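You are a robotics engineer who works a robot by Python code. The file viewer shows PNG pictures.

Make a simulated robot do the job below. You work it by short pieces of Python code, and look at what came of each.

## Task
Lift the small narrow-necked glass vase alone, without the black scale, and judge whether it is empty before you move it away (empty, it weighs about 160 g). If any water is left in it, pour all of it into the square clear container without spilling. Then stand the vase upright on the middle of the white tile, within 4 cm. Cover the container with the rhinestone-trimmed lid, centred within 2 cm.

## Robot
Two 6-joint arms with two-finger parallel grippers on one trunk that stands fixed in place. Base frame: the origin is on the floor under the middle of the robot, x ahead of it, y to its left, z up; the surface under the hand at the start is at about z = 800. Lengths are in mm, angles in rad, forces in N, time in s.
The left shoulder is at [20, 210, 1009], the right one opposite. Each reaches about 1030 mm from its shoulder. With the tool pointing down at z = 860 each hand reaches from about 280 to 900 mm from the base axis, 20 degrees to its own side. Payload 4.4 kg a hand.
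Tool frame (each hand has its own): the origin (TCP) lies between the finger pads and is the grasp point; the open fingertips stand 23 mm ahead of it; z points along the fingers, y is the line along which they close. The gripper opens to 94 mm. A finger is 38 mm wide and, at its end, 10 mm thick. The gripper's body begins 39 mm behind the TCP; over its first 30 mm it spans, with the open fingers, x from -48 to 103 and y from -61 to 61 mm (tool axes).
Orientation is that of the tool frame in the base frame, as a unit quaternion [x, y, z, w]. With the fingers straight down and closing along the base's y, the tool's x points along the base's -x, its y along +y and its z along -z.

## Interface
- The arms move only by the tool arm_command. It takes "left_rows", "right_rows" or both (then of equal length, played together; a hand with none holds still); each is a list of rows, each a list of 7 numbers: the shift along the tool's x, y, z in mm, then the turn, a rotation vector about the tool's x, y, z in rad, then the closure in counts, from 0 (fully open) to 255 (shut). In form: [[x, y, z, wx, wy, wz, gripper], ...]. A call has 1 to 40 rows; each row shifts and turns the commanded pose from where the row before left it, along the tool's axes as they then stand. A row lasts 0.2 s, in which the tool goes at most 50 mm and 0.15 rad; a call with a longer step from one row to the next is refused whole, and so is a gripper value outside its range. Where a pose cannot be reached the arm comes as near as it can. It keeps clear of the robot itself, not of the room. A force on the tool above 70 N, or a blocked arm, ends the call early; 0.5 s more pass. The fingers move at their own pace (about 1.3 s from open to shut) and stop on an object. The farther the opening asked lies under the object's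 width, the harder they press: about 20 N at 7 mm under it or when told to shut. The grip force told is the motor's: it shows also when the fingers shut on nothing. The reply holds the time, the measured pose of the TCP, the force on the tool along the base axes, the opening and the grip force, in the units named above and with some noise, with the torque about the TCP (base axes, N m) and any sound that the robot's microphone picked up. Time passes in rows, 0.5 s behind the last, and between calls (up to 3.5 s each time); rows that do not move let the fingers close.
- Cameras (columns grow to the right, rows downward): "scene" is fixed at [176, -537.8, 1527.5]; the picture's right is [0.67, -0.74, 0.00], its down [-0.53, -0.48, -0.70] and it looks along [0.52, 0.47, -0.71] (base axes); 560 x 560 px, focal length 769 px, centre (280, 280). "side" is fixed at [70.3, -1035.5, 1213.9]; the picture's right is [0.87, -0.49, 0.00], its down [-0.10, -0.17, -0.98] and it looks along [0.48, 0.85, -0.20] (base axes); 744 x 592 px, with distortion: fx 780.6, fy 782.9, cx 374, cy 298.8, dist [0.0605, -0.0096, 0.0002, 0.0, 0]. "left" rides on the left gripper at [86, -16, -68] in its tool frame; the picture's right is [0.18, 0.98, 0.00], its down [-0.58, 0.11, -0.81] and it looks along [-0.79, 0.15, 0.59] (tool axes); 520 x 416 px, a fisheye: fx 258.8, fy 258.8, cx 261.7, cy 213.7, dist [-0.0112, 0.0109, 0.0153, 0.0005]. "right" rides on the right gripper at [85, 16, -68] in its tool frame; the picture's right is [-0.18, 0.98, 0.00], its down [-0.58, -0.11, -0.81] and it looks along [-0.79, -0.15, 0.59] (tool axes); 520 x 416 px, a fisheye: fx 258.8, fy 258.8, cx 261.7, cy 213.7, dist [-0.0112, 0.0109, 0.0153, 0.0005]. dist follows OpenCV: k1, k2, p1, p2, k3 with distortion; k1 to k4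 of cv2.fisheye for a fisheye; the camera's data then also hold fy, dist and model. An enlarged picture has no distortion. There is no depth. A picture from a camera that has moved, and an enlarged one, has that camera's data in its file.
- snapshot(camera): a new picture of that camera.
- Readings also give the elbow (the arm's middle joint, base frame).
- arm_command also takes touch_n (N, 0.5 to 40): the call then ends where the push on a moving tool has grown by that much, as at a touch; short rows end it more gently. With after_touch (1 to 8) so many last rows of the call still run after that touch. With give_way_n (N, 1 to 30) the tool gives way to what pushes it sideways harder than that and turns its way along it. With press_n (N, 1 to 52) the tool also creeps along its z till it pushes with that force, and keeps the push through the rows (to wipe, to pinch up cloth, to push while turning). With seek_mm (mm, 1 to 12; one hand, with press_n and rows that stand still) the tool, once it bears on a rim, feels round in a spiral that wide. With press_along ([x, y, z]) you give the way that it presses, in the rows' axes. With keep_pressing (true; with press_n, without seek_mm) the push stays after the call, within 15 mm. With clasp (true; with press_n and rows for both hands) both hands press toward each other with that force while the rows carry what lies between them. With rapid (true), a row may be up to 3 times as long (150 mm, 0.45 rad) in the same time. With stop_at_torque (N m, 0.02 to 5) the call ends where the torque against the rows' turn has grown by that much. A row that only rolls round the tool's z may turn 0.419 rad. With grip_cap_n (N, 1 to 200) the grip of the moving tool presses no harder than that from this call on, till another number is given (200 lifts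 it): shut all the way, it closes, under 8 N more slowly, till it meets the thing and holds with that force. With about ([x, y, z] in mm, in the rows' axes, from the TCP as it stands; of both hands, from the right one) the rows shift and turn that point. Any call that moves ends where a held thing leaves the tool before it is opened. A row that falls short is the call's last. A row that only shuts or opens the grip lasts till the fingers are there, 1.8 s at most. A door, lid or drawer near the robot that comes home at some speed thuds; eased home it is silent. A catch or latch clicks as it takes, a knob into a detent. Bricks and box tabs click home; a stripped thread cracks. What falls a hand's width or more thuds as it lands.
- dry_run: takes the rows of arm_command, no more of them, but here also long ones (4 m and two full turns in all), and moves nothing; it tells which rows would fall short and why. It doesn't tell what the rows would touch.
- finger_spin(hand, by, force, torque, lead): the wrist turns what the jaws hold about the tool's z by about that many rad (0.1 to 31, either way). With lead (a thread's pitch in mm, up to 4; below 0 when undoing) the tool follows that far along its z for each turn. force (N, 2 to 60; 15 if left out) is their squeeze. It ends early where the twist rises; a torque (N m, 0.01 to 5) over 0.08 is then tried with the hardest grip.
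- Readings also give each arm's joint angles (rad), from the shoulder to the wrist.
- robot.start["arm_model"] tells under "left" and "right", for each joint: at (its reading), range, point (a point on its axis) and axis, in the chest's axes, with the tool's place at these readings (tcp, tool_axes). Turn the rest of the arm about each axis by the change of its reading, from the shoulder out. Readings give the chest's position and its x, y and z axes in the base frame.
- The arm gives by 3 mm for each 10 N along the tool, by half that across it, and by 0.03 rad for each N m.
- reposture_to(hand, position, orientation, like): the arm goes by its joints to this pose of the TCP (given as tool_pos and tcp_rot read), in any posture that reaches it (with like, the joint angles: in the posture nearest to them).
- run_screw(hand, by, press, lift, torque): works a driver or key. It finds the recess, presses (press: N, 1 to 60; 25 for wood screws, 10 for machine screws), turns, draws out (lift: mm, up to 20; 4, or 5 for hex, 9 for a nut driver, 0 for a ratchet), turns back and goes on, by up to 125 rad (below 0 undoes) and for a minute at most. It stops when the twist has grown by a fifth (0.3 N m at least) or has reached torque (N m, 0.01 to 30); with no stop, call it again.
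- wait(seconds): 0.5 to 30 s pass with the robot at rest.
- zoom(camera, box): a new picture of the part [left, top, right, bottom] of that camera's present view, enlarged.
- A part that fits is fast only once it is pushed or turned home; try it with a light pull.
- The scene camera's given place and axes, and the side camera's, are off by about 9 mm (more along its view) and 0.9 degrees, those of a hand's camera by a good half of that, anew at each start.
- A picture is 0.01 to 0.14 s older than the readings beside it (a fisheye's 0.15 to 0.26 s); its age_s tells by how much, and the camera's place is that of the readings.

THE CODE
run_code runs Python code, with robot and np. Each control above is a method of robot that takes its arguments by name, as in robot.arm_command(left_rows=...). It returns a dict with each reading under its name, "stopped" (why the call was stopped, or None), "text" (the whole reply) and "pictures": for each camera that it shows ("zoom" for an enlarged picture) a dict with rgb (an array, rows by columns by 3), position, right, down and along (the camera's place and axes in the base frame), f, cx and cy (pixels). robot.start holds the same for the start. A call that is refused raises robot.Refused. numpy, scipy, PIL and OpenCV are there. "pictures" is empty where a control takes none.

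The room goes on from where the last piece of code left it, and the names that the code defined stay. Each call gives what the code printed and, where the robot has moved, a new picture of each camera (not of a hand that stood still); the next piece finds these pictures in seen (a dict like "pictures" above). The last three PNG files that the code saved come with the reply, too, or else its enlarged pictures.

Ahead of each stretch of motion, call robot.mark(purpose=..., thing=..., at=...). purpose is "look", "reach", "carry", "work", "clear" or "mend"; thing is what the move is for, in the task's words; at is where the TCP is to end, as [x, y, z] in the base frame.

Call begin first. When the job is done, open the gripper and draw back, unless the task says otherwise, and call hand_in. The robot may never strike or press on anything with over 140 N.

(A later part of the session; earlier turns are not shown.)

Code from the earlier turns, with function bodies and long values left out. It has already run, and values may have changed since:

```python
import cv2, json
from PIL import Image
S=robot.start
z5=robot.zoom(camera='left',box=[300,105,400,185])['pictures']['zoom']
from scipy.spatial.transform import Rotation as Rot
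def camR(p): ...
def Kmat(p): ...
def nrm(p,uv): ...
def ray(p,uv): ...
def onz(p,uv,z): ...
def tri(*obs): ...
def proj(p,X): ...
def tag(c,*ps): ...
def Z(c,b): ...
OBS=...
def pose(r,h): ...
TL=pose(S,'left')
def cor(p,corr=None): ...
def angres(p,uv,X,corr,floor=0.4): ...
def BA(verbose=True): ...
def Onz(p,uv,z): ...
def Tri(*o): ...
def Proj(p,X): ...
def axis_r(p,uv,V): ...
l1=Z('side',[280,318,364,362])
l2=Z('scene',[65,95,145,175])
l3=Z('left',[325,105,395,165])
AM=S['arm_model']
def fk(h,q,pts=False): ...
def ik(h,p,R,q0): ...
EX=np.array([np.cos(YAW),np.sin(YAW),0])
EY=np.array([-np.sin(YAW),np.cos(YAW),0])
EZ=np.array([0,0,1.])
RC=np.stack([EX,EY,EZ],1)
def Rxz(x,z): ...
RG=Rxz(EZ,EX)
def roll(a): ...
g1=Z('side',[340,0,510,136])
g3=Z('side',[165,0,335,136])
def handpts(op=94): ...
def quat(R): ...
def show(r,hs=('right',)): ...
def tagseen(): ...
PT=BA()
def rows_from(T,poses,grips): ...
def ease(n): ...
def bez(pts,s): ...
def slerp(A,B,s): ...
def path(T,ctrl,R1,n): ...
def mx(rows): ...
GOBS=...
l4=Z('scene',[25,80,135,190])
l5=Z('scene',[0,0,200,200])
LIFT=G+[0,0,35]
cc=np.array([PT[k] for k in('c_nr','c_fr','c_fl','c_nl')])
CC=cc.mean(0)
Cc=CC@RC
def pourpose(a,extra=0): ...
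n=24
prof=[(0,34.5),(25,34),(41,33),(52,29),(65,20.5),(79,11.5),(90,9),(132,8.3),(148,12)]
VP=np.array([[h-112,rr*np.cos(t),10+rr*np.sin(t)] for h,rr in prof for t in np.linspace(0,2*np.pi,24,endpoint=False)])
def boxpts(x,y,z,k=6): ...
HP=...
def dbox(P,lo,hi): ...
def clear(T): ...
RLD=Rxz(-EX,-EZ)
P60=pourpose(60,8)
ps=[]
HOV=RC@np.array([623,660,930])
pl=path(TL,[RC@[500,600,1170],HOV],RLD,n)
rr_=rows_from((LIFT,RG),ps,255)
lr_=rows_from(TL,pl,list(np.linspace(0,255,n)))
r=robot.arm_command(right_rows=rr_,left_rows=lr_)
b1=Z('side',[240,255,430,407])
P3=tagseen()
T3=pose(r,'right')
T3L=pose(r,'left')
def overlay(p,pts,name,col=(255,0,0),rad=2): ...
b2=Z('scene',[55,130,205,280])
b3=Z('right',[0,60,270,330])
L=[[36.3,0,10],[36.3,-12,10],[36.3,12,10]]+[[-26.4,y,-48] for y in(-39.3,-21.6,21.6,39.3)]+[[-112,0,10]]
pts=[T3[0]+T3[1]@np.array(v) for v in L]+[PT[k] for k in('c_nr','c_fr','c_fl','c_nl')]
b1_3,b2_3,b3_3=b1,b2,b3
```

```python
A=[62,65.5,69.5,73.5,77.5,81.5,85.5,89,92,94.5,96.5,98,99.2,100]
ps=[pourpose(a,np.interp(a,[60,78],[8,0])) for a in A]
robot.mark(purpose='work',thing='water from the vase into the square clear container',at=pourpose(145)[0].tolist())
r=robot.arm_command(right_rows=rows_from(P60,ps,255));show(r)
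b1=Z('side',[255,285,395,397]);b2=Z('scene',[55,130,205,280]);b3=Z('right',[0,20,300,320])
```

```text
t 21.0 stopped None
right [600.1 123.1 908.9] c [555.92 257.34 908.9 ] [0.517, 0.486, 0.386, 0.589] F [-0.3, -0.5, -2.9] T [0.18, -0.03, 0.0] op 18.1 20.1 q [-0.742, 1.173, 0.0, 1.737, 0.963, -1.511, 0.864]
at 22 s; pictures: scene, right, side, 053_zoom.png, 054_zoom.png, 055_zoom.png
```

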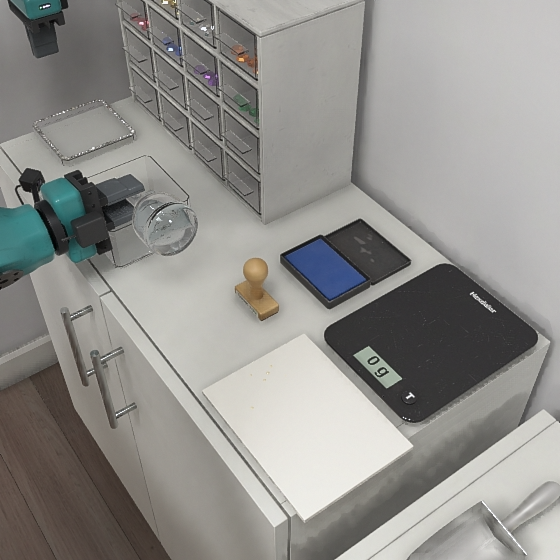

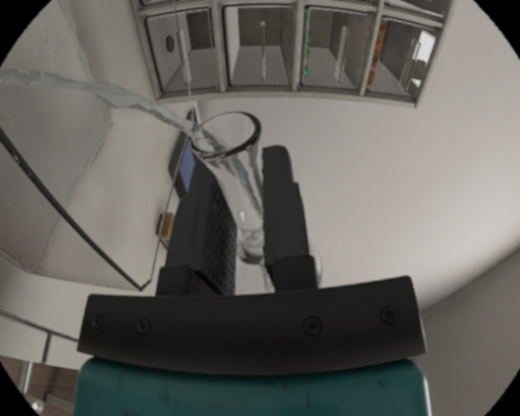

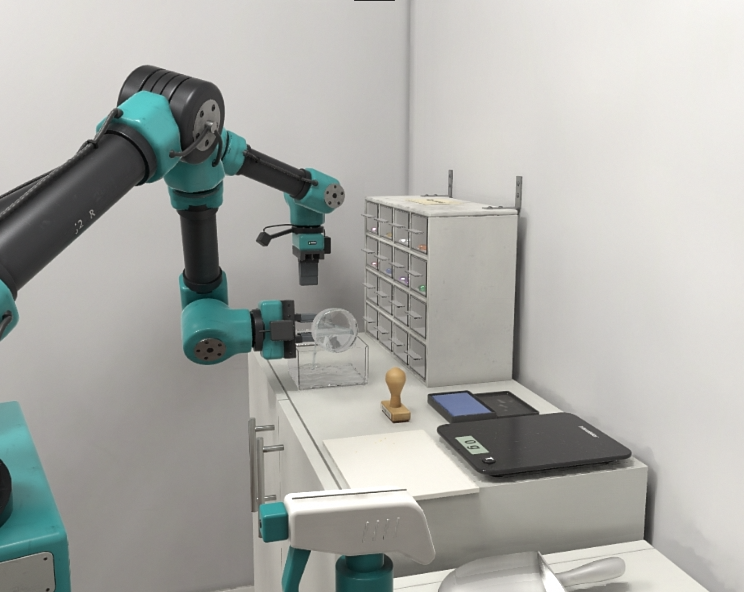

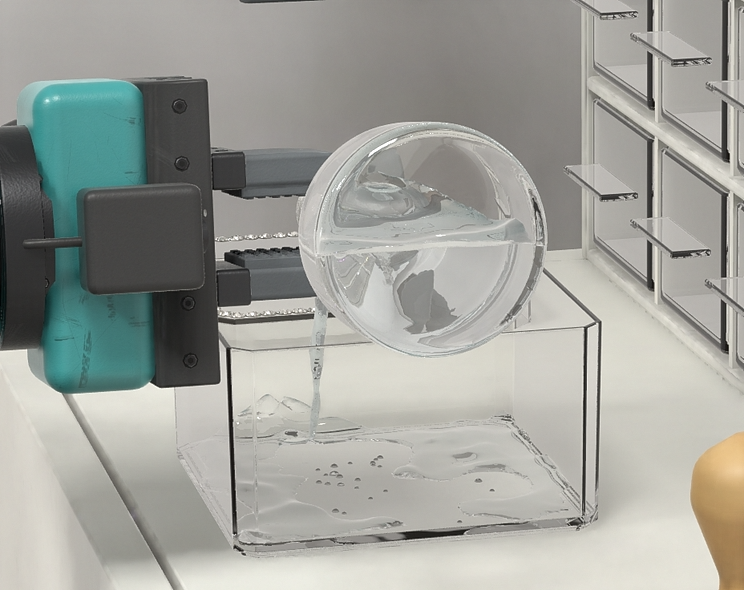

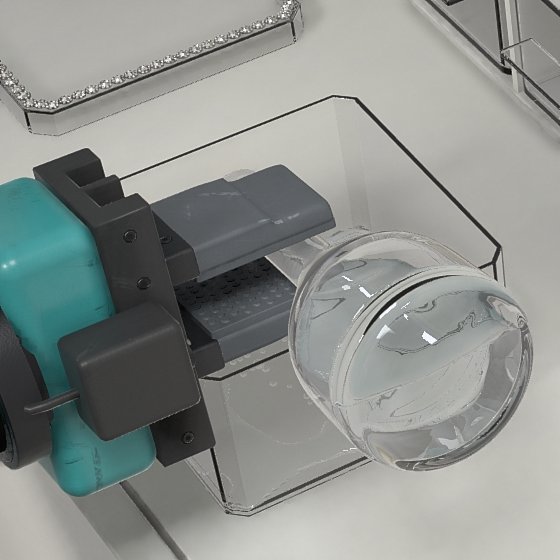

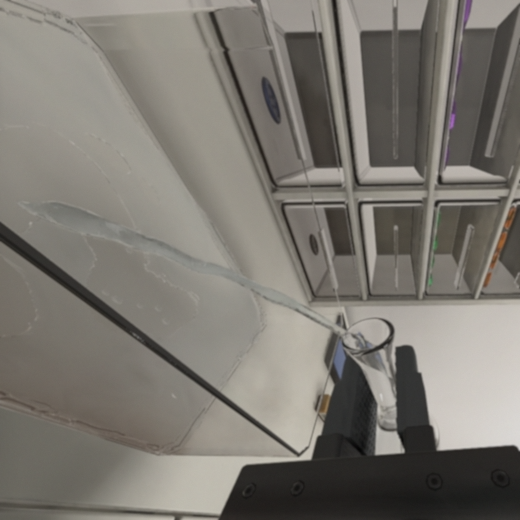

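```python
def onplane(p,uv,nv,d):
    o,dd=ray(cor(p),uv);return o+dd*(d-o@nv)/(dd@nv)
print(np.array([onplane(b3,uv,EX,565.5)@RC for uv in[(345,335),(270,292),(180,258),(25,205)]]))
def pourpose2(a):
    p,R=pourpose(a)
    return p+EY*(np.interp(a,[100,120,145],[-20,-24,-16])-np.interp(a,[100,145],[-20,-10])),R
A=np.linspace(100,120,26)[1:]
r=robot.arm_command(right_rows=rows_from(pourpose(100),[pourpose2(a) for a in A],255));show(r)
b1=Z('side',[255,275,395,397]);b2=Z('scene',[55,130,205,280]);b3=Z('right',[0,20,300,320])
```

```text
[[565.5  294.68 894.16]
 [565.5  313.   871.58]
 [565.5  323.42 849.33]
 [565.5  335.3  820.27]]
t 30.9 stopped None
right [602.8 126.7 913. ] c [557.72 261.47 913.  ] [0.423, 0.568, 0.278, 0.649] F [0.1, 0.5, -1.0] T [0.08, 0.0, -0.01] op 17.8 19.7 q [-0.745, 1.171, 0.0, 1.726, 0.967, -1.51, 0.504]
at 32 s; pictures: scene, right, side, 058_zoom.png, 059_zoom.png, 060_zoom.png
```

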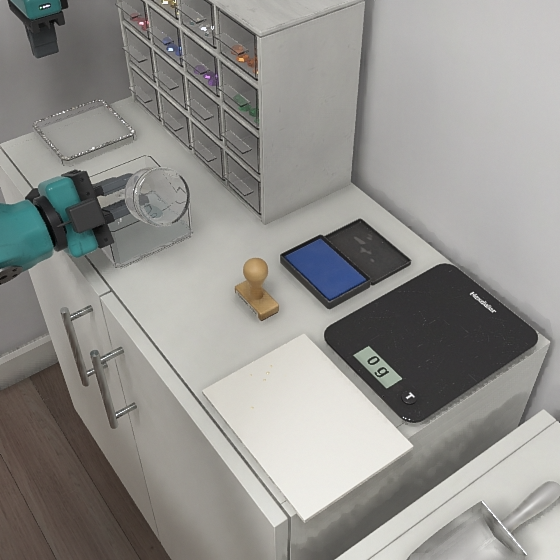

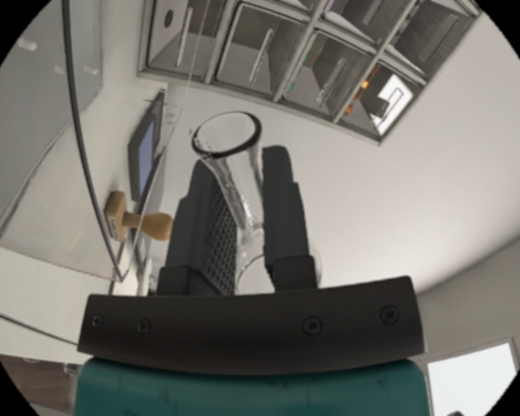

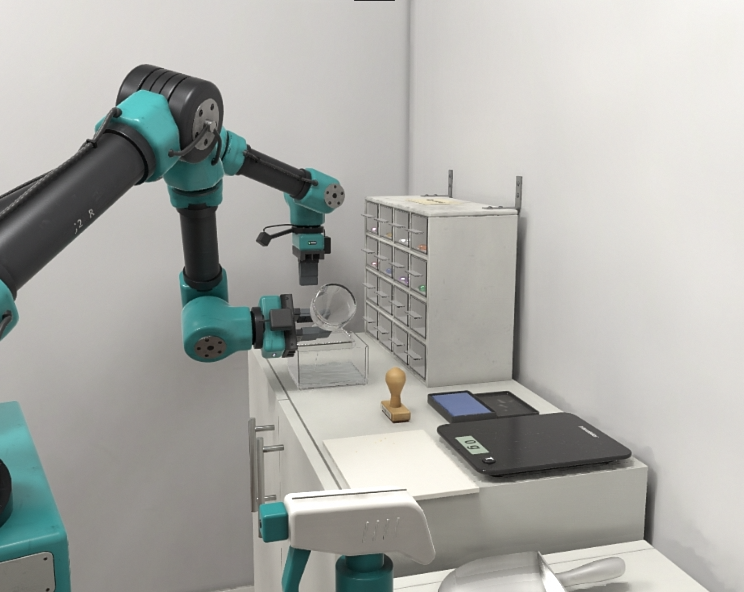

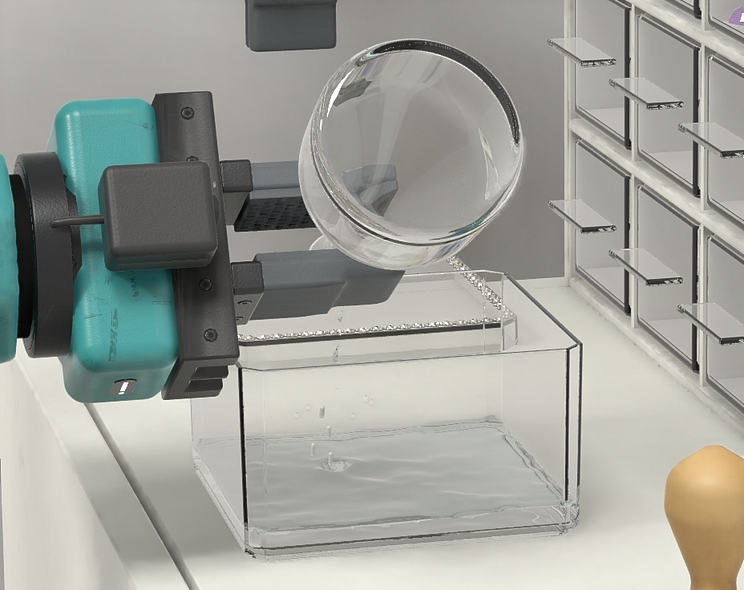

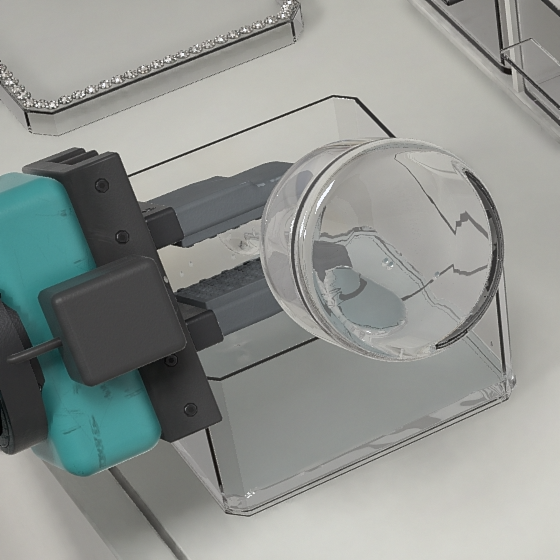

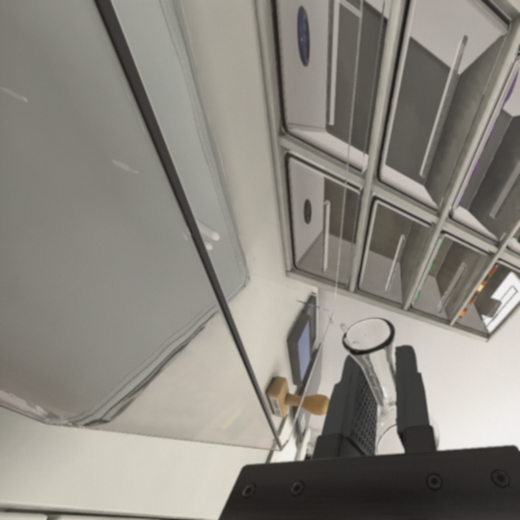

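```python
T=pose(r,'right');d0=T[0]-pourpose2(120)[0]
ps=[(pourpose2(120+25*s)[0]+d0*max(0,1-2.5*s)+[0,0,1.5*s],roll(120+25*s)) for s in ease(10)]
r=robot.arm_command(right_rows=rows_from(T,ps,255));show(r);print(ps[-1][0]@RC)
r=robot.wait(seconds=3);print(r['right_mean force'],r['right_ft_torque'])
b1=Z('side',[255,255,405,397]);b2=Z('scene',[55,120,215,280]);b3=Z('right',[130,80,340,300])
```

```text
t 37.9 stopped None
right [602.9 149.8 924.7] c [552.53 283.98 924.7 ] [0.288, 0.645, 0.134, 0.695] F [-1.3, -0.5, -1.2] T [0.08, 0.01, 0.0] op 17.8 19.9 q [-0.773, 1.173, 0.0, 1.676, 0.99, -1.489, 0.026]
[554.64 283.57 924.1 ]
[0.13, -0.15, -1.6] [0.06, 0.01, -0.03]
at 41 s; pictures: scene, right, side, 064_zoom.png, 065_zoom.png, 066_zoom.png
```

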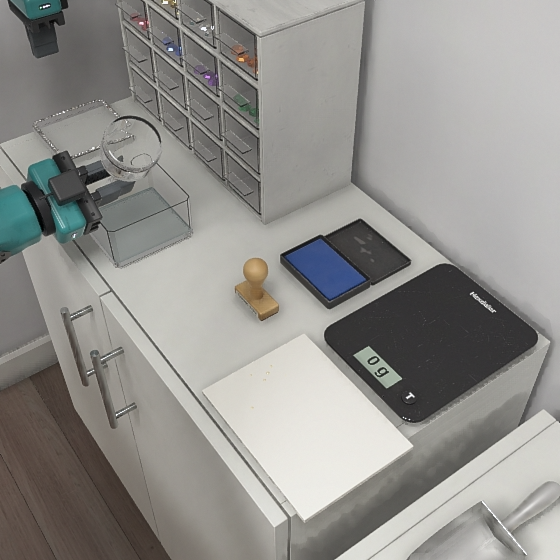

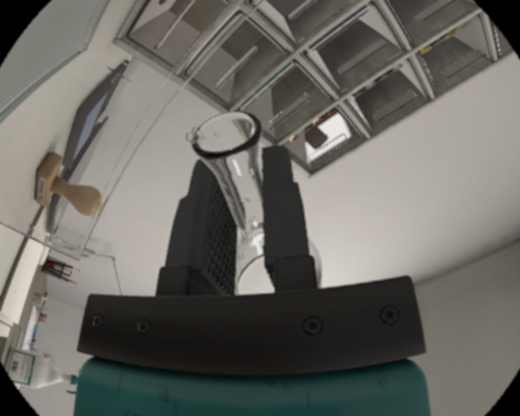

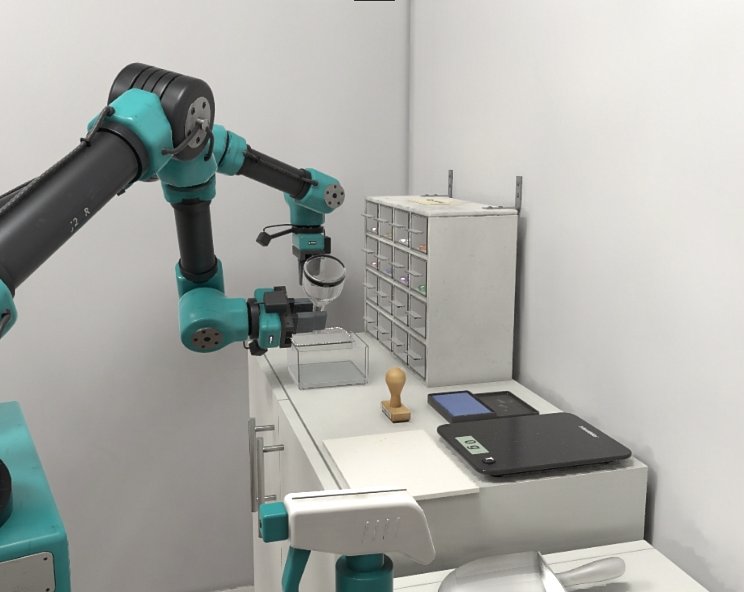

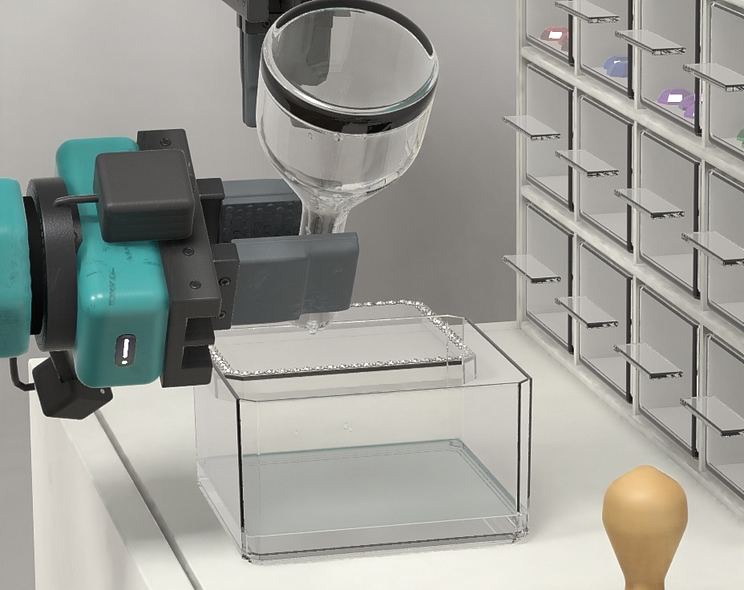

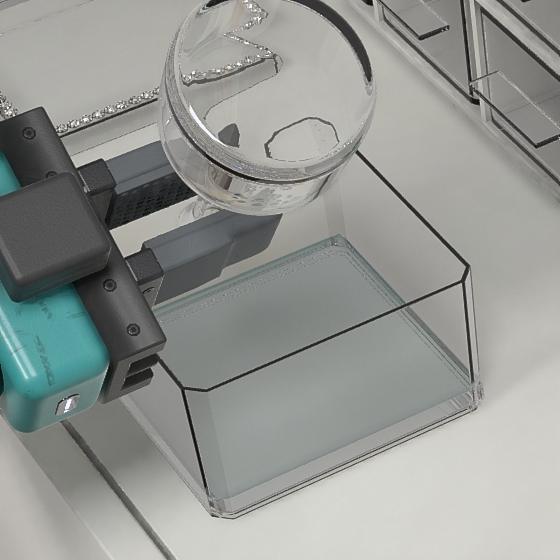

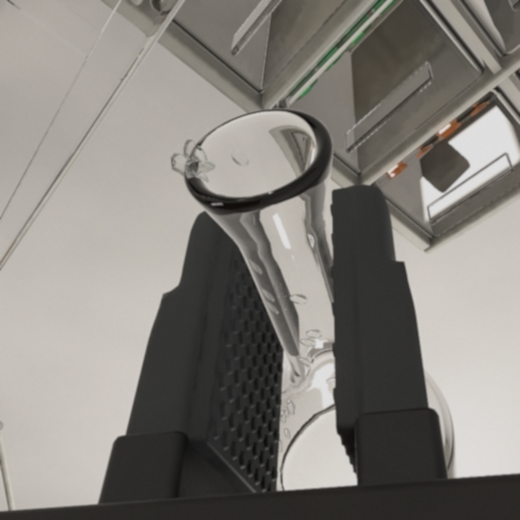

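```python
def apply(T,rows):
    p,R=T
    for w in rows: p=p+R@np.array(w[:3]);R=R@Rot.from_rotvec(w[3:6]).as_matrix()
    return p,R
CR=apply(pourpose2(120),rows_from(T,ps,255));CL=(HOV,RLD)
Tm=pose(r,'right');print(CR[0]@RC,Tm[0]@RC,Rot.from_matrix(CR[1].T@Tm[1]).as_rotvec())
TILE=np.mean([PT[k] for k in('t_fl','t_fr','t_nl','t_nr')],0);print(TILE,TILE@RC)
for dy in(-10,-5,0,5,10):
    Rr=Rot.from_euler('z',dy,degrees=True).as_matrix()@RG
    print(dy,ik('right',np.r_[TILE[:2],919]-10*Rr[:,2],Rr,[-0.19,0.86,0,2.42,0.42,-1.77,2.85]))
from scipy.interpolate import PchipInterpolator as PC
RT=Rot.from_euler('z',-5,degrees=True).as_matrix()@RG
SET=np.r_[TILE[:2],918.7]-10*RT[:,2];Sc=SET@RC;c0=CR[0]@RC
kt=[0,5,10,15,21,27,34]
kp=np.array([c0,[c0[0],274,935],[c0[0],258,952],[c0[0]+1,222,990],[555,120,1015],[567,-30,995],Sc+[0,0,9]])
from scipy.interpolate import CubicSpline
sp=CubicSpline(kt,kp,bc_type='clamped')
w=np.r_[2,5,7.5,np.full(14,8.2),7,5,3,1];w*=145/w.sum();ang=np.r_[145-np.cumsum(w),np.zeros(34-len(w))]
ps=[(RC@sp(i+1),Rot.from_euler('z',-5*np.clip((i-14)/17,0,1),degrees=True).as_matrix()@roll(ang[i])) for i in range(34)]
rr_=rows_from(CR,ps,255);print(mx(rr_))
for i in range(0,34,2): print(ps[i][0]@RC,ang[i].round(),clear(ps[i]))
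print(robot.dry_run(right_rows=rr_+[[-15,0,0,0,0,0,255]])['text'])
b3=Z('right',[130,80,340,300])
```

```text
[551.43 283.82 924.75] [552.6  283.68 924.5 ] [ 0.  0. -0.]
[ 551.38 -218.39  806.14] [586.75 -86.23 806.14]
-10 (array([-0.24,  0.89,  0.  ,  2.34,  0.63, -1.78,  2.87]), np.float64(1.5545418311240547e-12))
-5 (array([-0.22,  0.88,  0.  ,  2.38,  0.53, -1.78,  2.87]), np.float64(2.707483771047665e-13))
0 (array([-0.19,  0.86,  0.  ,  2.42,  0.42, -1.78,  2.86]), np.float64(4.558414918423627e-13))
5 (array([-0.16,  0.85,  0.  ,  2.45,  0.3 , -1.77,  2.84]), np.float64(3.565142315303652e-13))
10 (array([-0.12,  0.83,  0.  ,  2.48,  0.18, -1.76,  2.82]), np.float64(5.183705102129334e-13))
(np.float64(27.062635678071103), np.float64(0.1429135708245782))
[551.43 283.24 925.39] 143.0 [ 11.34 128.26 122.07  34.34]
[551.45 279.45 929.49] 131.0 [ 11.56 112.39 122.56  51.95]
[551.43 274.   935.  ] 114.0 [ 14.4   88.67 123.71  62.31]
[551.35 268.48 940.1 ] 98.0 [ 21.51  65.94 124.8   78.15]
[551.35 262.04 946.95] 81.0 [ 28.44  50.62 125.81  84.37]
[551.59 253.17 958.51] 65.0 [ 35.11  43.79 126.17  80.01]
[552.03 240.36 974.22] 49.0 [ 51.25  42.   126.09  74.38]
[552.43 222.   990.  ] 32.0 [ 54.44  41.46 125.96  76.91]
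[ 552.68  196.59 1002.32] 16.0 [ 54.02  40.92 127.19  85.15]
[ 553.31  162.96 1010.61] 4.0 [ 66.8   36.07 131.74  96.48]
[ 555.  120. 1015.] -0.0 [102.01  31.82 145.85 103.  ]
[ 558.19   68.32 1015.23] 0.0 [151.99  29.48 175.47 103.23]
[ 562.43   15.3  1009.35] 0.0 [203.3   37.34 213.11  97.35]
[567. -30. 995.] 0.0 [238.17  68.3  248.8   83.  ]
[571.24 -60.57 971.78] 0.0 [259.26  94.46 274.11  59.78]
[574.59 -77.68 947.07] 0.0 [270.73 109.86 288.04  35.07]
[576.52 -84.64 930.24] 0.0 [275.75 116.21 293.61  18.24]
every row is in reach
at 41 s; pictures: scene, side, 069_zoom.png
```

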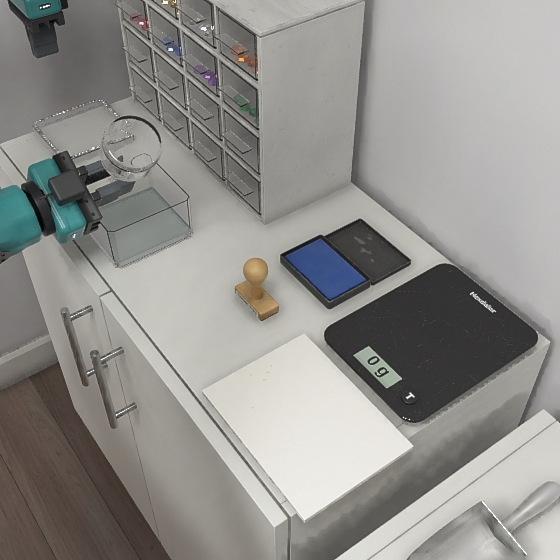

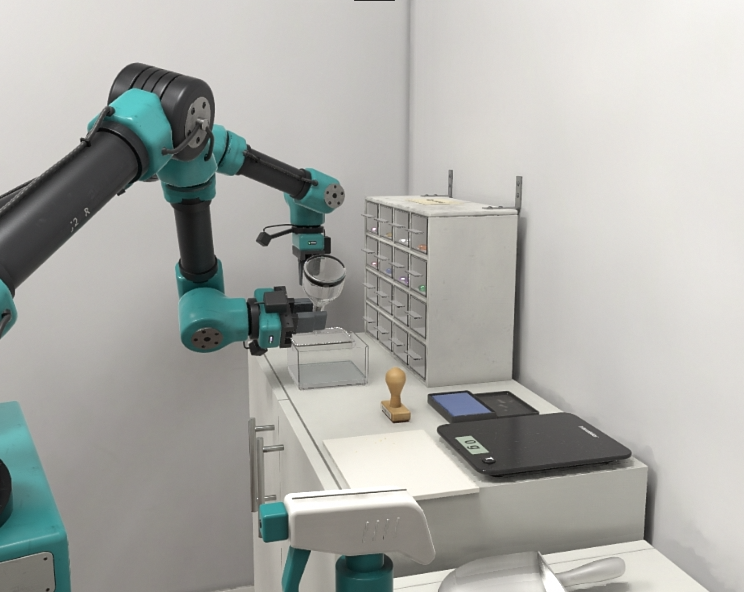

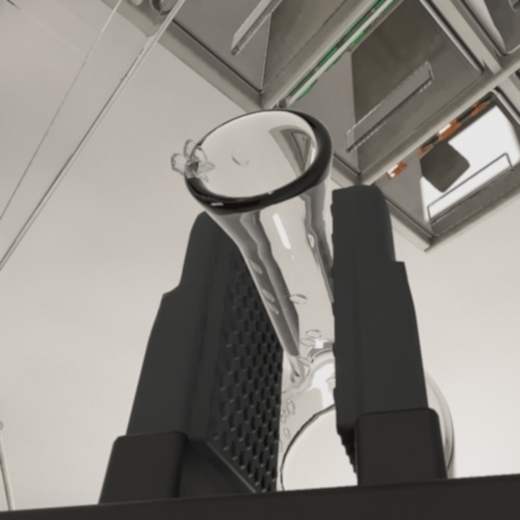

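```python
SET=np.r_[TILE[:2],918.7]-10*EX;Sc=SET@RC;kp[-1]=Sc+[0,0,8]
sp=CubicSpline(kt,kp,bc_type='clamped')
ps=[(RC@sp(i+1),roll(ang[i])) for i in range(34)]
rr_=rows_from(CR,ps,255)
d=robot.dry_run(right_rows=rr_+[[-14,0,0,0,0,0,255]])['text'];print(d);assert 'every row is in reach' in d
robot.mark(purpose='carry',thing='small narrow-necked glass vase',at=SET.tolist())
r=robot.arm_command(right_rows=rr_);show(r);CR=ps[-1]
assert r['stopped'] is None
r=robot.arm_command(right_rows=[[-v,0,0,0,0,0,255] for v in(2.5,2,1.5,1.2,1,1,1,1)],touch_n=2.0);show(r);print(r['text'])
b1=Z('side',[320,335,500,500])
```

```text
every row is in reach
t 47.9 stopped None
right [ 542.2 -216.8  926.8] c [577.45 -86.78 926.8 ] [0.703, -0.08, 0.701, 0.086] F [0.2, -0.7, -1.9] T [0.02, 0.03, 0.0] op 17.8 19.9 q [-0.197, 0.843, 0.0, 2.419, 0.426, -1.759, 2.843]
t 49.6 stopped stopped in row 6 (right hand): the force on the tool changed by as much as was asked; the commanded pose now lies on the row's line, as far along as the tool got
right [ 542.1 -217.   918.7] c [577.4 -87.  918.7] [0.703, -0.081, 0.702, 0.086] F [0.2, -0.3, -0.1] T [-0.01, -0.01, 0.01] op 17.8 20.4 q [-0.19, 0.862, 0.0, 2.414, 0.421, -1.773, 2.848]
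t: 49.6
left_tool_pos: [757.2, 500.5, 929.3]
left_tcp_rot: [0.117, 0.993, 0.0, -0.003]
left_force: [0.0, 0.2, -1.4]
left_ft_torque: [-0.01, 0.01, -0.02]
left_opening: 0.2
left_grip_force: 14.9
left_joint angles: [0.229, 0.937, 0.0, 0.953, -0.37, 1.199, -0.335]
left_elbow: [412.4, 379.5, 1206.1]
right_tool_pos: [542.1, -217.0, 918.7]
right_tcp_rot: [0.703, -0.081, 0.702, 0.086]
right_force: [0.2, -0.3, -0.1]
right_ft_torque: [-0.01, -0.01, 0.01]
right_opening: 17.8
right_grip_force: 20.4
right_joint angles: [-0.19, 0.862, 0.0, 2.414, 0.421, -1.773, 2.848]
right_elbow: [396.2, -234.4, 1290.7]
right joints allow a turn about the tool's z of: [0.0, -5.76]
chest position: [0.2, -0.6, 1008.4]
chest axes: [[1.0, 0.0, 0.0], [0.0, 1.0, 0.0], [0.0, 0.0, 1.0]]
stopped in row 6 (right hand): the force on the tool changed by as much as was asked; the commanded pose now lies on the row's line, as far along as the tool got
at 50 s; pictures: scene, right, side, 074_zoom.png
```

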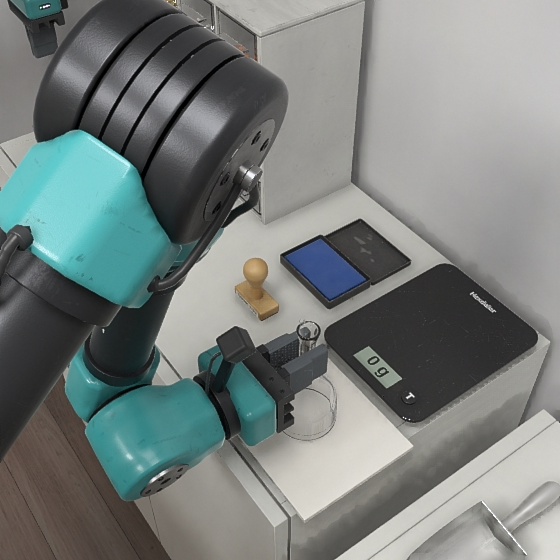

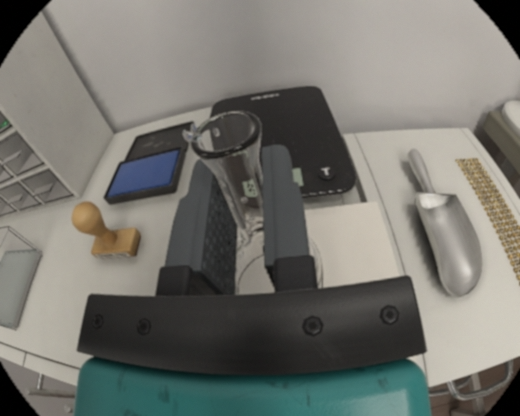

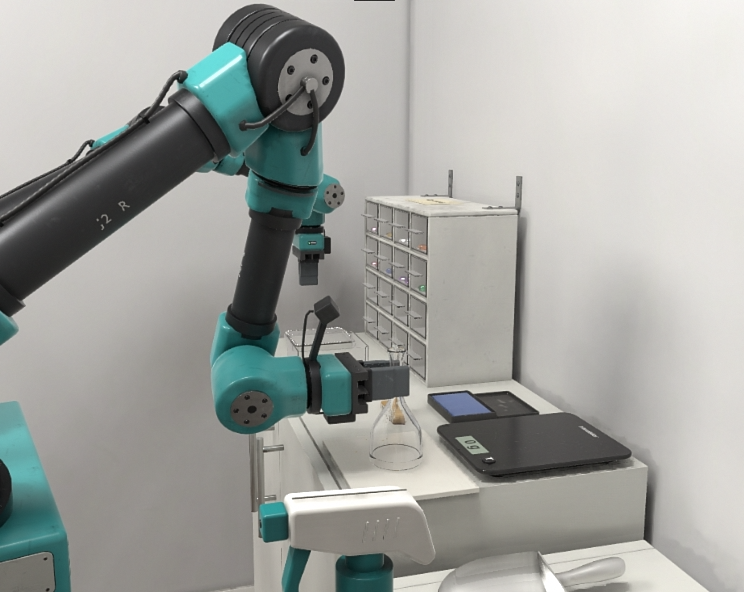

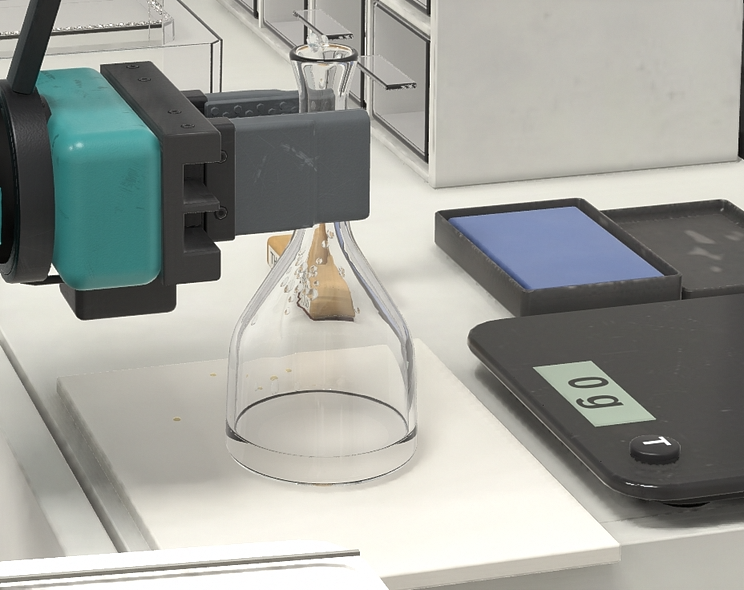

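```python
T4=pose(r,'right');T4L=pose(r,'left')
m1=Z('left',[40,0,260,170])
m2=Z('left',[165,90,245,160])
m3=Z('left',[60,90,140,160])
print('handles',[ (Tri((l5,a),(b1_3,b))[0]@RC,Tri((l5,a),(b1_3,b))[1]) for a,b in[((343,134),(474,110)),((361,245),(475,241)),((323,9),(474,-30))]][:2])
```

```text
handles [(array([720.62, 586.12, 916.9 ]), array([0.35, 0.35])), (array([721.82, 589.7 , 842.58]), array([0.29, 0.29]))]
at 50 s; pictures: 076_zoom.png, 077_zoom.png, 078_zoom.png
```

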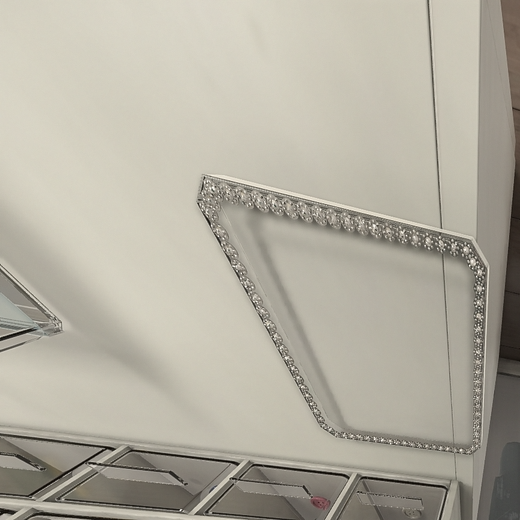

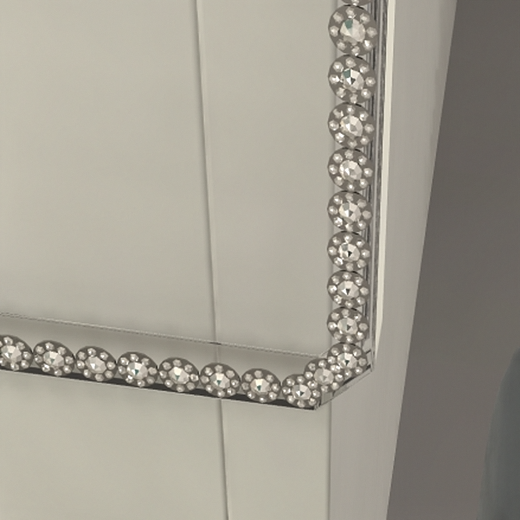

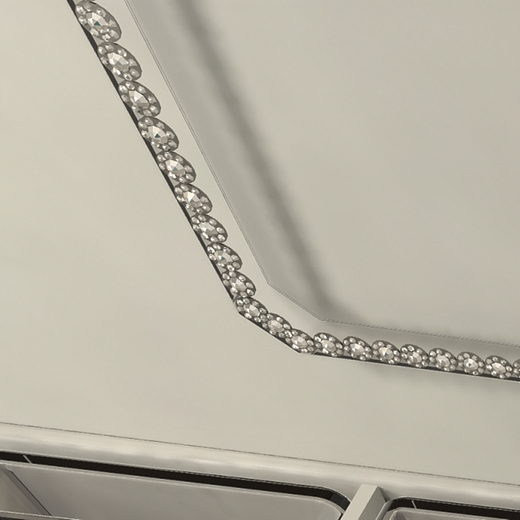

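```python
for k in('lid_fr','lid_nr','lid_nl'): OBS.pop(k,None)
OBS.update({
'L_nra':[(l4,(186,404)),(l3,(168,182)),(m1,(206,175))],
'L_nrb':[(l4,(226,406)),(l3,(129,192)),(m1,(197,201))],
'L_nla':[(l4,(38,233)),(l3,(425,291)),(m1,(471,237)),(l1,(35,228))],
'L_nlb':[(l3,(426,323)),(m1,(487,266))],
'L_fla':[(l4,(368,99)),(m2,(372,369))],
'L_flb':[(l4,(400,101)),(m2,(316,409)),(z5,(245,421))],
'L_fra':[(l2,(494,253)),(m3,(300,352)),(z5,(75,364)),(l1,(664,298))],
'L_frb':[(l2,(477,283)),(m3,(238,313)),(z5,(70,344))]})
GOBS+=[(b1_3,T3L,(19,-10,23),(234,118)),(b1_3,T3L,(-19,-10,23),(304,115))]
PT=BA(False)
for k in PT:
    if k[:2] in('L_','c_','cb'): print(k,PT[k]@RC,Tri(*OBS[k])[1])
LC=np.mean([PT[k] for k in PT if k[:2]=='L_'],0)@RC;print(LC)
print('inner bottom',Onz(m3,(268,283),800)@RC,Onz(m3,(324,320),800)@RC, 'outer top',Onz(m3,(238,313),812)@RC,Onz(m3,(300,352),812)@RC)
print('counter edge',Onz(m2,(329,480),800)@RC)
def RRl(th):
    t=np.radians(th);return Rxz(-EX,np.sin(t)*EY-np.cos(t)*EZ)
for th in(20,25,30,35,40):
    q,e=ik('right',RC@[623,500,832],RRl(th),[-1,1.2,0,.6,0,1,0]);print(th,q,round(e,2),ik('right',RC@[623,500,930],RRl(th),q)[0],ik('right',RC@[584,243,890],RRl(th),q)[0])
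```

```text
c_nr [527.43 254.91 869.25] [0.27 0.58 0.63 0.92 0.97]
c_fr [643.12 254.24 869.29] [0.22 0.68 0.21 0.56 1.11]
c_fl [643.62 370.34 869.28] [0.32 0.23 0.27 0.93 1.23]
c_nl [527.66 370.59 869.98] [0.22 0.13 0.15]
cb_nr [528.11 255.94 801.18] [0.68 0.66 0.41 1.12 1.3 ]
cb_fr [642.32 255.64 800.7 ] [0.77 0.77 0.7  0.5 ]
L_nra [561.79 512.23 812.62] [0.49 0.34 0.17]
L_nrb [570.48 502.91 813.27] [0.42 0.47 0.14]
L_nla [560.36 623.81 812.38] [0.55 0.16 0.41 0.58]
L_nlb [568.23 631.9  815.59] [0.4 0.4]
L_fla [681.07 633.14 813.11] [0.01 0.01]
L_flb [688.99 625.26 813.89] [0.74 0.35 0.9 ]
L_fra [690.45 513.03 812.86] [0.75 0.47 1.   1.1 ]
L_frb [681.9  504.06 812.95] [0.25 0.92 0.68]
[625.41 568.29 813.33]
inner bottom [683.73 503.81 800.  ] [691.65 512.56 800.  ] outer top [683.85 502.91 812.  ] [692.18 512.12 812.  ]
counter edge [715.53 625.89 800.  ]
20 [-0.68  1.7   0.    0.21 -0.06  1.18  0.92] 0.98 [-0.71  1.59  0.    0.21 -0.06  1.28  0.94] [-0.52  0.93  0.    1.64 -0.1   0.5   0.82]
25 [-0.66  1.57  0.    0.49 -0.    0.95  0.88] 0.0 [-0.7   1.49  0.    0.42 -0.    1.11  0.91] [-0.5   0.93  0.    1.65  0.05  0.45  0.67]
30 [-0.65  1.52  0.    0.61  0.08  0.83  0.81] 0.0 [-0.68  1.42  0.    0.57  0.06  0.96  0.86] [-0.48  0.92  0.    1.64  0.22  0.41  0.49]
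35 [-0.64  1.49  0.    0.68  0.18  0.73  0.73] 0.0 [-0.67  1.38  0.    0.66  0.15  0.84  0.8 ] [-0.45  0.92  0.    1.63  0.43  0.4   0.28]
40 [-0.62  1.47  0.    0.73  0.3   0.65  0.62] 0.0 [-0.66  1.35  0.    0.73  0.25  0.75  0.71] [-0.42  0.92  0.    1.61  0.64  0.41  0.05]
at 50 s; pictures: none, as the robot has not moved
```

```python
def j6(h,q):
    m=AM[h];R=np.eye(3)
    for i in range(5):
        a=np.array(m['axis'][i],float)
        if np.linalg.norm(a)>.5: R=R@Rot.from_rotvec(a/np.linalg.norm(a)*(q[i]-m['at'][i])).as_matrix()
    return fk(h,q,True)[1][5],R@np.array(m['axis'][5])
def online(p,uv,o2,d2):
    o,d=ray(cor(p),uv);t=np.linalg.lstsq(np.c_[d,-d2],o2-o,rcond=None)[0];return t[1],np.linalg.norm(o+t[0]*d-o2-t[1]*d2),t[0]/p['f']
print('left plate',online(g3,(265,127),*j6('left',S['left_joint angles'])))
print('right plate',online(g1,(587,115),*j6('right',S['right_joint angles'])))
w,a=j6('left',r['left_joint angles']);print(w@RC,a@RC)
print('left plate now',online(P3['side'],(333,196),w,a))
w0_,a0_=j6('left',S['left_joint angles'])
t=online(g3,(265,127),w0_,a0_)[0]
for uv in[(265,47),(265,208),(330,262),(412,160)]:
    print([np.linalg.norm(onplane(g3,uv,a0_,(w0_+tt*a0_)@a0_)-(w0_+tt*a0_)).round(1) for tt in(t,t+20,t+45)])
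n1=Z('side',[270,150,440,300])
```

```text
left plate (np.float64(-109.11241556440352), np.float64(0.08643565423531195), np.float64(0.3450494797272293))
right plate (np.float64(-39.390772640919245), np.float64(0.27083140491984314), np.float64(0.2836891189598581))
[ 623.66  660.76 1105.73] [-0.33  0.95  0.  ]
left plate now (np.float64(-104.42948835099303), np.float64(0.8349664178083659), np.float64(2.055232151443864))
[np.float64(24.4), np.float64(27.8), np.float64(33.3)]
[np.float64(25.0), np.float64(23.7), np.float64(24.1)]
[np.float64(46.4), np.float64(42.7), np.float64(38.5)]
[np.float64(48.9), np.float64(43.8), np.float64(37.6)]
at 50 s; pictures: 079_zoom.png
```

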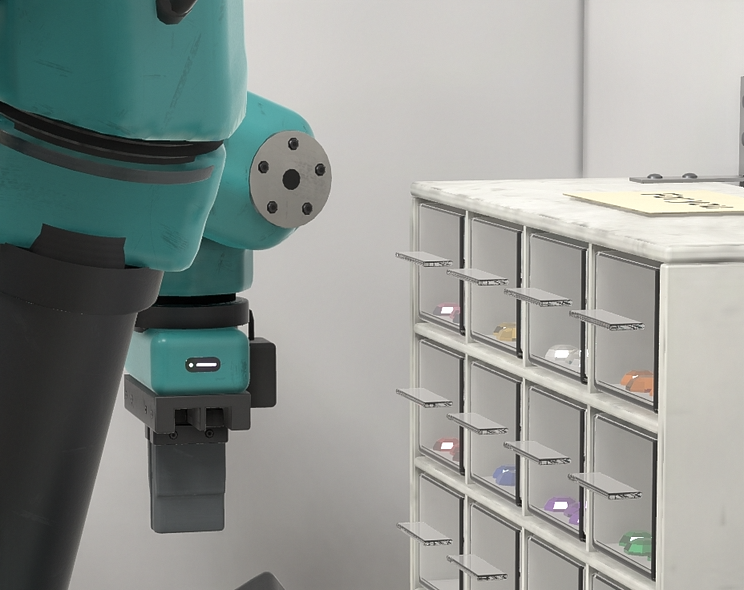

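```python
from scipy.spatial import cKDTree
def cyl(a,b,rad,n=8):
    d=(b-a)/np.linalg.norm(b-a);u=np.cross(d,[.3,.5,.81]);u/=np.linalg.norm(u);v=np.cross(d,u)
    return np.array([a+(b-a)*s+k*rad*(u*np.cos(t)+v*np.sin(t)) for s in np.linspace(0,1,n) for t in np.linspace(0,2*np.pi,20,endpoint=False) for k in(1,.5)])
def armpts(h,q,op=20):
    (p,R),P=fk(h,q,True);w,a=j6(h,q);a=a*(1 if h=='right' else -1);f=(w-P[4])/np.linalg.norm(w-P[4])
    H=np.vstack([boxpts((-19,19),(-op/2-10,op/2+10),(-39,23)),boxpts((-27,27),(-48,48),(-95,-39),7),boxpts((-48,-26),(-20,20),(-88,-46),3),boxpts((78,114),(0,36) if h=='right' else(-36,0),(-95,-54),3)])
    return np.vstack([p+H@R.T,cyl(w-40*a,w+107*a,46),cyl(w,p-100*R[:,2],42),cyl(w+70*a,w+55*a-120*f,45),cyl(w+50*a-100*f,P[4],45)])
for th in(35,40,45):
    ql=r['left_joint angles'];qr=[-.64,1.49,0,.68,.18,.73,.73]
    for c in[(625,568,0),(615,560,90),(590,440,100),(585,312,100),(585,312,58)]:
        ql,_=ik('left',RC@[c[0],c[1]+74.5,822+c[2]],RLD,ql);qr,_=ik('right',RC@[c[0],c[1]-69,833+c[2]],RRl(th),qr)
        A_,B_=armpts('left',ql,0)@RC,armpts('right',qr)@RC
        print(th,c,'gap',cKDTree(A_).query(B_)[0].min().round(),'xmax',A_[:,0].max().round(),B_[:,0].max().round(),'cont',dbox(B_,[524,251,800],[647,374,870]).round(),qr,ql)
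UP=SET-25*EX+[0,0,95]
qu,_=ik('right',UP,RG,r['right_joint angles'])
for tgt in[(600,460,930),(590,440,950)]:
    qh,_=ik('right',RC@tgt,RRl(40),[-.64,1.4,0,.68,.18,.73,.73]);print(qu,qh)
    A_=armpts('left',r['left_joint angles'],0)@RC
    for s in np.linspace(0,1,11):
        q=qu+(qh-qu)*s;B_=armpts('right',q,50)@RC
        print(fk('right',q)[0]@RC,'vase',dbox(B_,[570,-103,800],[604,-69,956]).round(),'cab',dbox(B_,[720,215,800],[905,620,1096]).round(),'cont',dbox(B_,[524,251,800],[647,374,870]).round(),'left',cKDTree(A_).query(B_)[0].min().round(),'zmin',B_[:,2].min().round())
```

```text
35 (625, 568, 0) gap 8.0 xmax 698.0 686.0 cont 34.0 [-0.64  1.49  0.    0.67  0.18  0.73  0.73] [ 0.26  1.03  0.    1.06 -0.4   1.   -0.28]
35 (615, 560, 90) gap 7.0 xmax 688.0 676.0 cont 80.0 [-0.67  1.34  0.    0.77  0.16  0.78  0.78] [ 0.21  0.89  0.    1.11 -0.39  1.09 -0.27]
35 (590, 440, 100) gap 19.0 xmax 639.0 650.0 cont 33.0 [-0.6   1.05  0.    1.32  0.25  0.53  0.61] [ 0.08  0.74  0.    1.51 -0.45  0.91 -0.03]
35 (585, 312, 100) gap 23.0 xmax 639.0 642.0 cont 35.0 [-0.47  0.86  0.    1.62  0.37  0.45  0.37] [-0.1   0.71  0.    1.72 -0.49  0.81  0.22]
35 (585, 312, 58) gap 20.0 xmax 640.0 640.0 cont 0.0 [-0.45  0.92  0.    1.62  0.43  0.4   0.28] [-0.07  0.76  0.    1.74 -0.53  0.74  0.26]
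40 (625, 568, 0) gap 21.0 xmax 698.0 686.0 cont 28.0 [-0.62  1.47  0.    0.72  0.3   0.66  0.62] [ 0.26  1.03  0.    1.06 -0.4   1.   -0.28]
40 (615, 560, 90) gap 20.0 xmax 688.0 676.0 cont 76.0 [-0.66  1.32  0.    0.82  0.26  0.69  0.68] [ 0.21  0.89  0.    1.11 -0.39  1.09 -0.27]
40 (590, 440, 100) gap 32.0 xmax 639.0 648.0 cont 33.0 [-0.58  1.04  0.    1.33  0.41  0.5   0.45] [ 0.08  0.74  0.    1.51 -0.45  0.91 -0.03]
40 (585, 312, 100) gap 34.0 xmax 639.0 637.0 cont 34.0 [-0.44  0.86  0.    1.61  0.56  0.45  0.17] [-0.1   0.71  0.    1.72 -0.49  0.81  0.22]
40 (585, 312, 58) gap 34.0 xmax 640.0 633.0 cont 1.0 [-0.42  0.92  0.    1.61  0.64  0.41  0.06] [-0.07  0.76  0.    1.74 -0.53  0.74  0.26]
45 (625, 568, 0) gap 35.0 xmax 698.0 684.0 cont 21.0 [-0.6   1.45  0.    0.75  0.44  0.6   0.48] [ 0.26  1.03  0.    1.06 -0.4   1.   -0.28]
45 (615, 560, 90) gap 32.0 xmax 688.0 675.0 cont 72.0 [-0.64  1.3   0.    0.86  0.4   0.63  0.56] [ 0.21  0.89  0.    1.11 -0.39  1.09 -0.27]
45 (590, 440, 100) gap 44.0 xmax 639.0 645.0 cont 33.0 [-0.56  1.04  0.    1.33  0.6   0.48  0.26] [ 0.08  0.74  0.    1.51 -0.45  0.91 -0.03]
45 (585, 312, 100) gap 48.0 xmax 639.0 635.0 cont 33.0 [-0.41  0.86  0.    1.61  0.76  0.46 -0.04] [-0.1   0.71  0.    1.72 -0.49  0.81  0.22]
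45 (585, 312, 58) gap 46.0 xmax 640.0 648.0 cont 0.0 [-0.38  0.92  0.    1.6   0.85  0.43 -0.16] [-0.07  0.76  0.    1.74 -0.53  0.74  0.26]
[-0.31  0.61  0.    2.49  0.52 -1.61  2.78] [-0.65  1.21  0.    1.02  0.3   0.61  0.63]
[ 551.75  -86.23 1013.7 ] vase 39.0 cab 303.0 cont 294.0 left 474.0 zmin 956.0
[590.94 -23.97 988.77] vase 21.0 cab 227.0 cont 248.0 left 433.0 zmin 944.0
[621.98  41.05 968.12] vase 45.0 cab 155.0 cont 191.0 left 392.0 zmin 928.0
[644.57 107.01 951.77] vase 95.0 cab 94.0 cont 124.0 left 354.0 zmin 913.0
[658.69 172.07 939.52] vase 134.0 cab 44.0 cont 64.0 left 295.0 zmin 897.0
[664.65 234.47 931.03] vase 166.0 cab 11.0 cont 22.0 left 239.0 zmin 886.0
[663.03 292.6  925.88] vase 204.0 cab 11.0 cont 16.0 left 190.0 zmin 880.0
[654.69 345.12 923.61] vase 246.0 cab 21.0 cont 11.0 left 152.0 zmin 878.0
[640.65 390.97 923.78] vase 289.0 cab 40.0 cont 11.0 left 133.0 zmin 879.0
[622.04 429.4  926.  ] vase 325.0 cab 53.0 cont 40.0 left 98.0 zmin 884.0
[600. 460. 930.] vase 340.0 cab 59.0 cont 64.0 left 60.0 zmin 890.0
[-0.31  0.61  0.    2.49  0.52 -1.61  2.78] [-0.65  1.14  0.    1.12  0.31  0.58  0.62]
[ 551.75  -86.23 1013.7 ] vase 39.0 cab 303.0 cont 294.0 left 474.0 zmin 956.0
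[588.   -26.77 990.44] vase 21.0 cab 231.0 cont 252.0 left 435.0 zmin 945.0
[616.56  35.36 971.46] vase 42.0 cab 163.0 cont 198.0 left 396.0 zmin 931.0
[637.11  98.45 956.79] vase 89.0 cab 105.0 cont 133.0 left 358.0 zmin 918.0
[649.67 160.79 946.26] vase 131.0 cab 58.0 cont 76.0 left 302.0 zmin 904.0
[654.52 220.71 939.59] vase 162.0 cab 23.0 cont 33.0 left 246.0 zmin 895.0
[652.24 276.7  936.39] vase 196.0 cab 22.0 cont 21.0 left 196.0 zmin 891.0
[643.62 327.48 936.21] vase 235.0 cab 32.0 cont 21.0 left 157.0 zmin 891.0
[629.65 372.04 938.66] vase 276.0 cab 51.0 cont 24.0 left 136.0 zmin 894.0
[611.41 409.68 943.35] vase 316.0 cab 64.0 cont 38.0 left 112.0 zmin 901.0
[590. 440. 950.] vase 347.0 cab 69.0 cont 67.0 left 77.0 zmin 910.0
at 50 s; pictures: none, as the robot has not moved
```

```python
CR=(SET,RG)
UP=SET-20*EX+[0,0,115]
robot.mark(purpose='clear',thing='small narrow-necked glass vase',at=UP.tolist())
ps=path(CR,[SET-15*EX+[0,0,25],UP],RG,8)
rr_=[[0,0,0,0,0,0,125]]+rows_from(CR,ps,125)
d=robot.dry_run(right_rows=rr_)['text'];print(d);assert 'every row is in reach' in d
r=robot.arm_command(right_rows=rr_);show(r);CR=ps[-1]
qu=np.array(r['right_joint angles'])
for tgt in[(550,430,985),(560,420,990)]:
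    qh,_=ik('right',RC@tgt,RRl(35),[-.64,1.4,0,.68,.18,.73,.73]);print(qu,qh)
    A_=armpts('left',r['left_joint angles'],0)@RC;o=[]
    for s in np.linspace(0,1,41):
        q=qu+(qh-qu)*s;B_=armpts('right',q,50)@RC
        o.append([dbox(B_,[570,-103,800],[604,-69,956]),dbox(B_,[720,215,800],[905,620,1096]),dbox(B_,[524,251,800],[647,374,870]),cKDTree(A_).query(B_)[0].min()])
    print(np.min(o,0))
v1=Z('side',[320,335,500,500]);v2=Z('scene',[190,290,430,530])
```

```text
every row is in reach
t 52.3 stopped None
right [ 523.2 -211.3 1034.6] c [ 557.7   -85.78 1034.6 ] [0.703, -0.081, 0.702, 0.086] F [0.0, -1.1, -0.8] T [-0.04, -0.01, 0.0] op 47.8 0.0 q [-0.321, 0.546, 0.0, 2.471, 0.543, -1.545, 2.73]
[-0.32  0.55  0.    2.47  0.54 -1.54  2.73] [-0.71  1.04  0.    1.25  0.18  0.59  0.79]
[37.01 43.61 60.91 64.22]
[-0.32  0.55  0.    2.47  0.54 -1.54  2.73] [-0.7   1.03  0.    1.25  0.18  0.61  0.77]
[36.61 40.17 63.09 74.27]
at 52 s; pictures: scene, right, side, 082_zoom.png, 083_zoom.png
```

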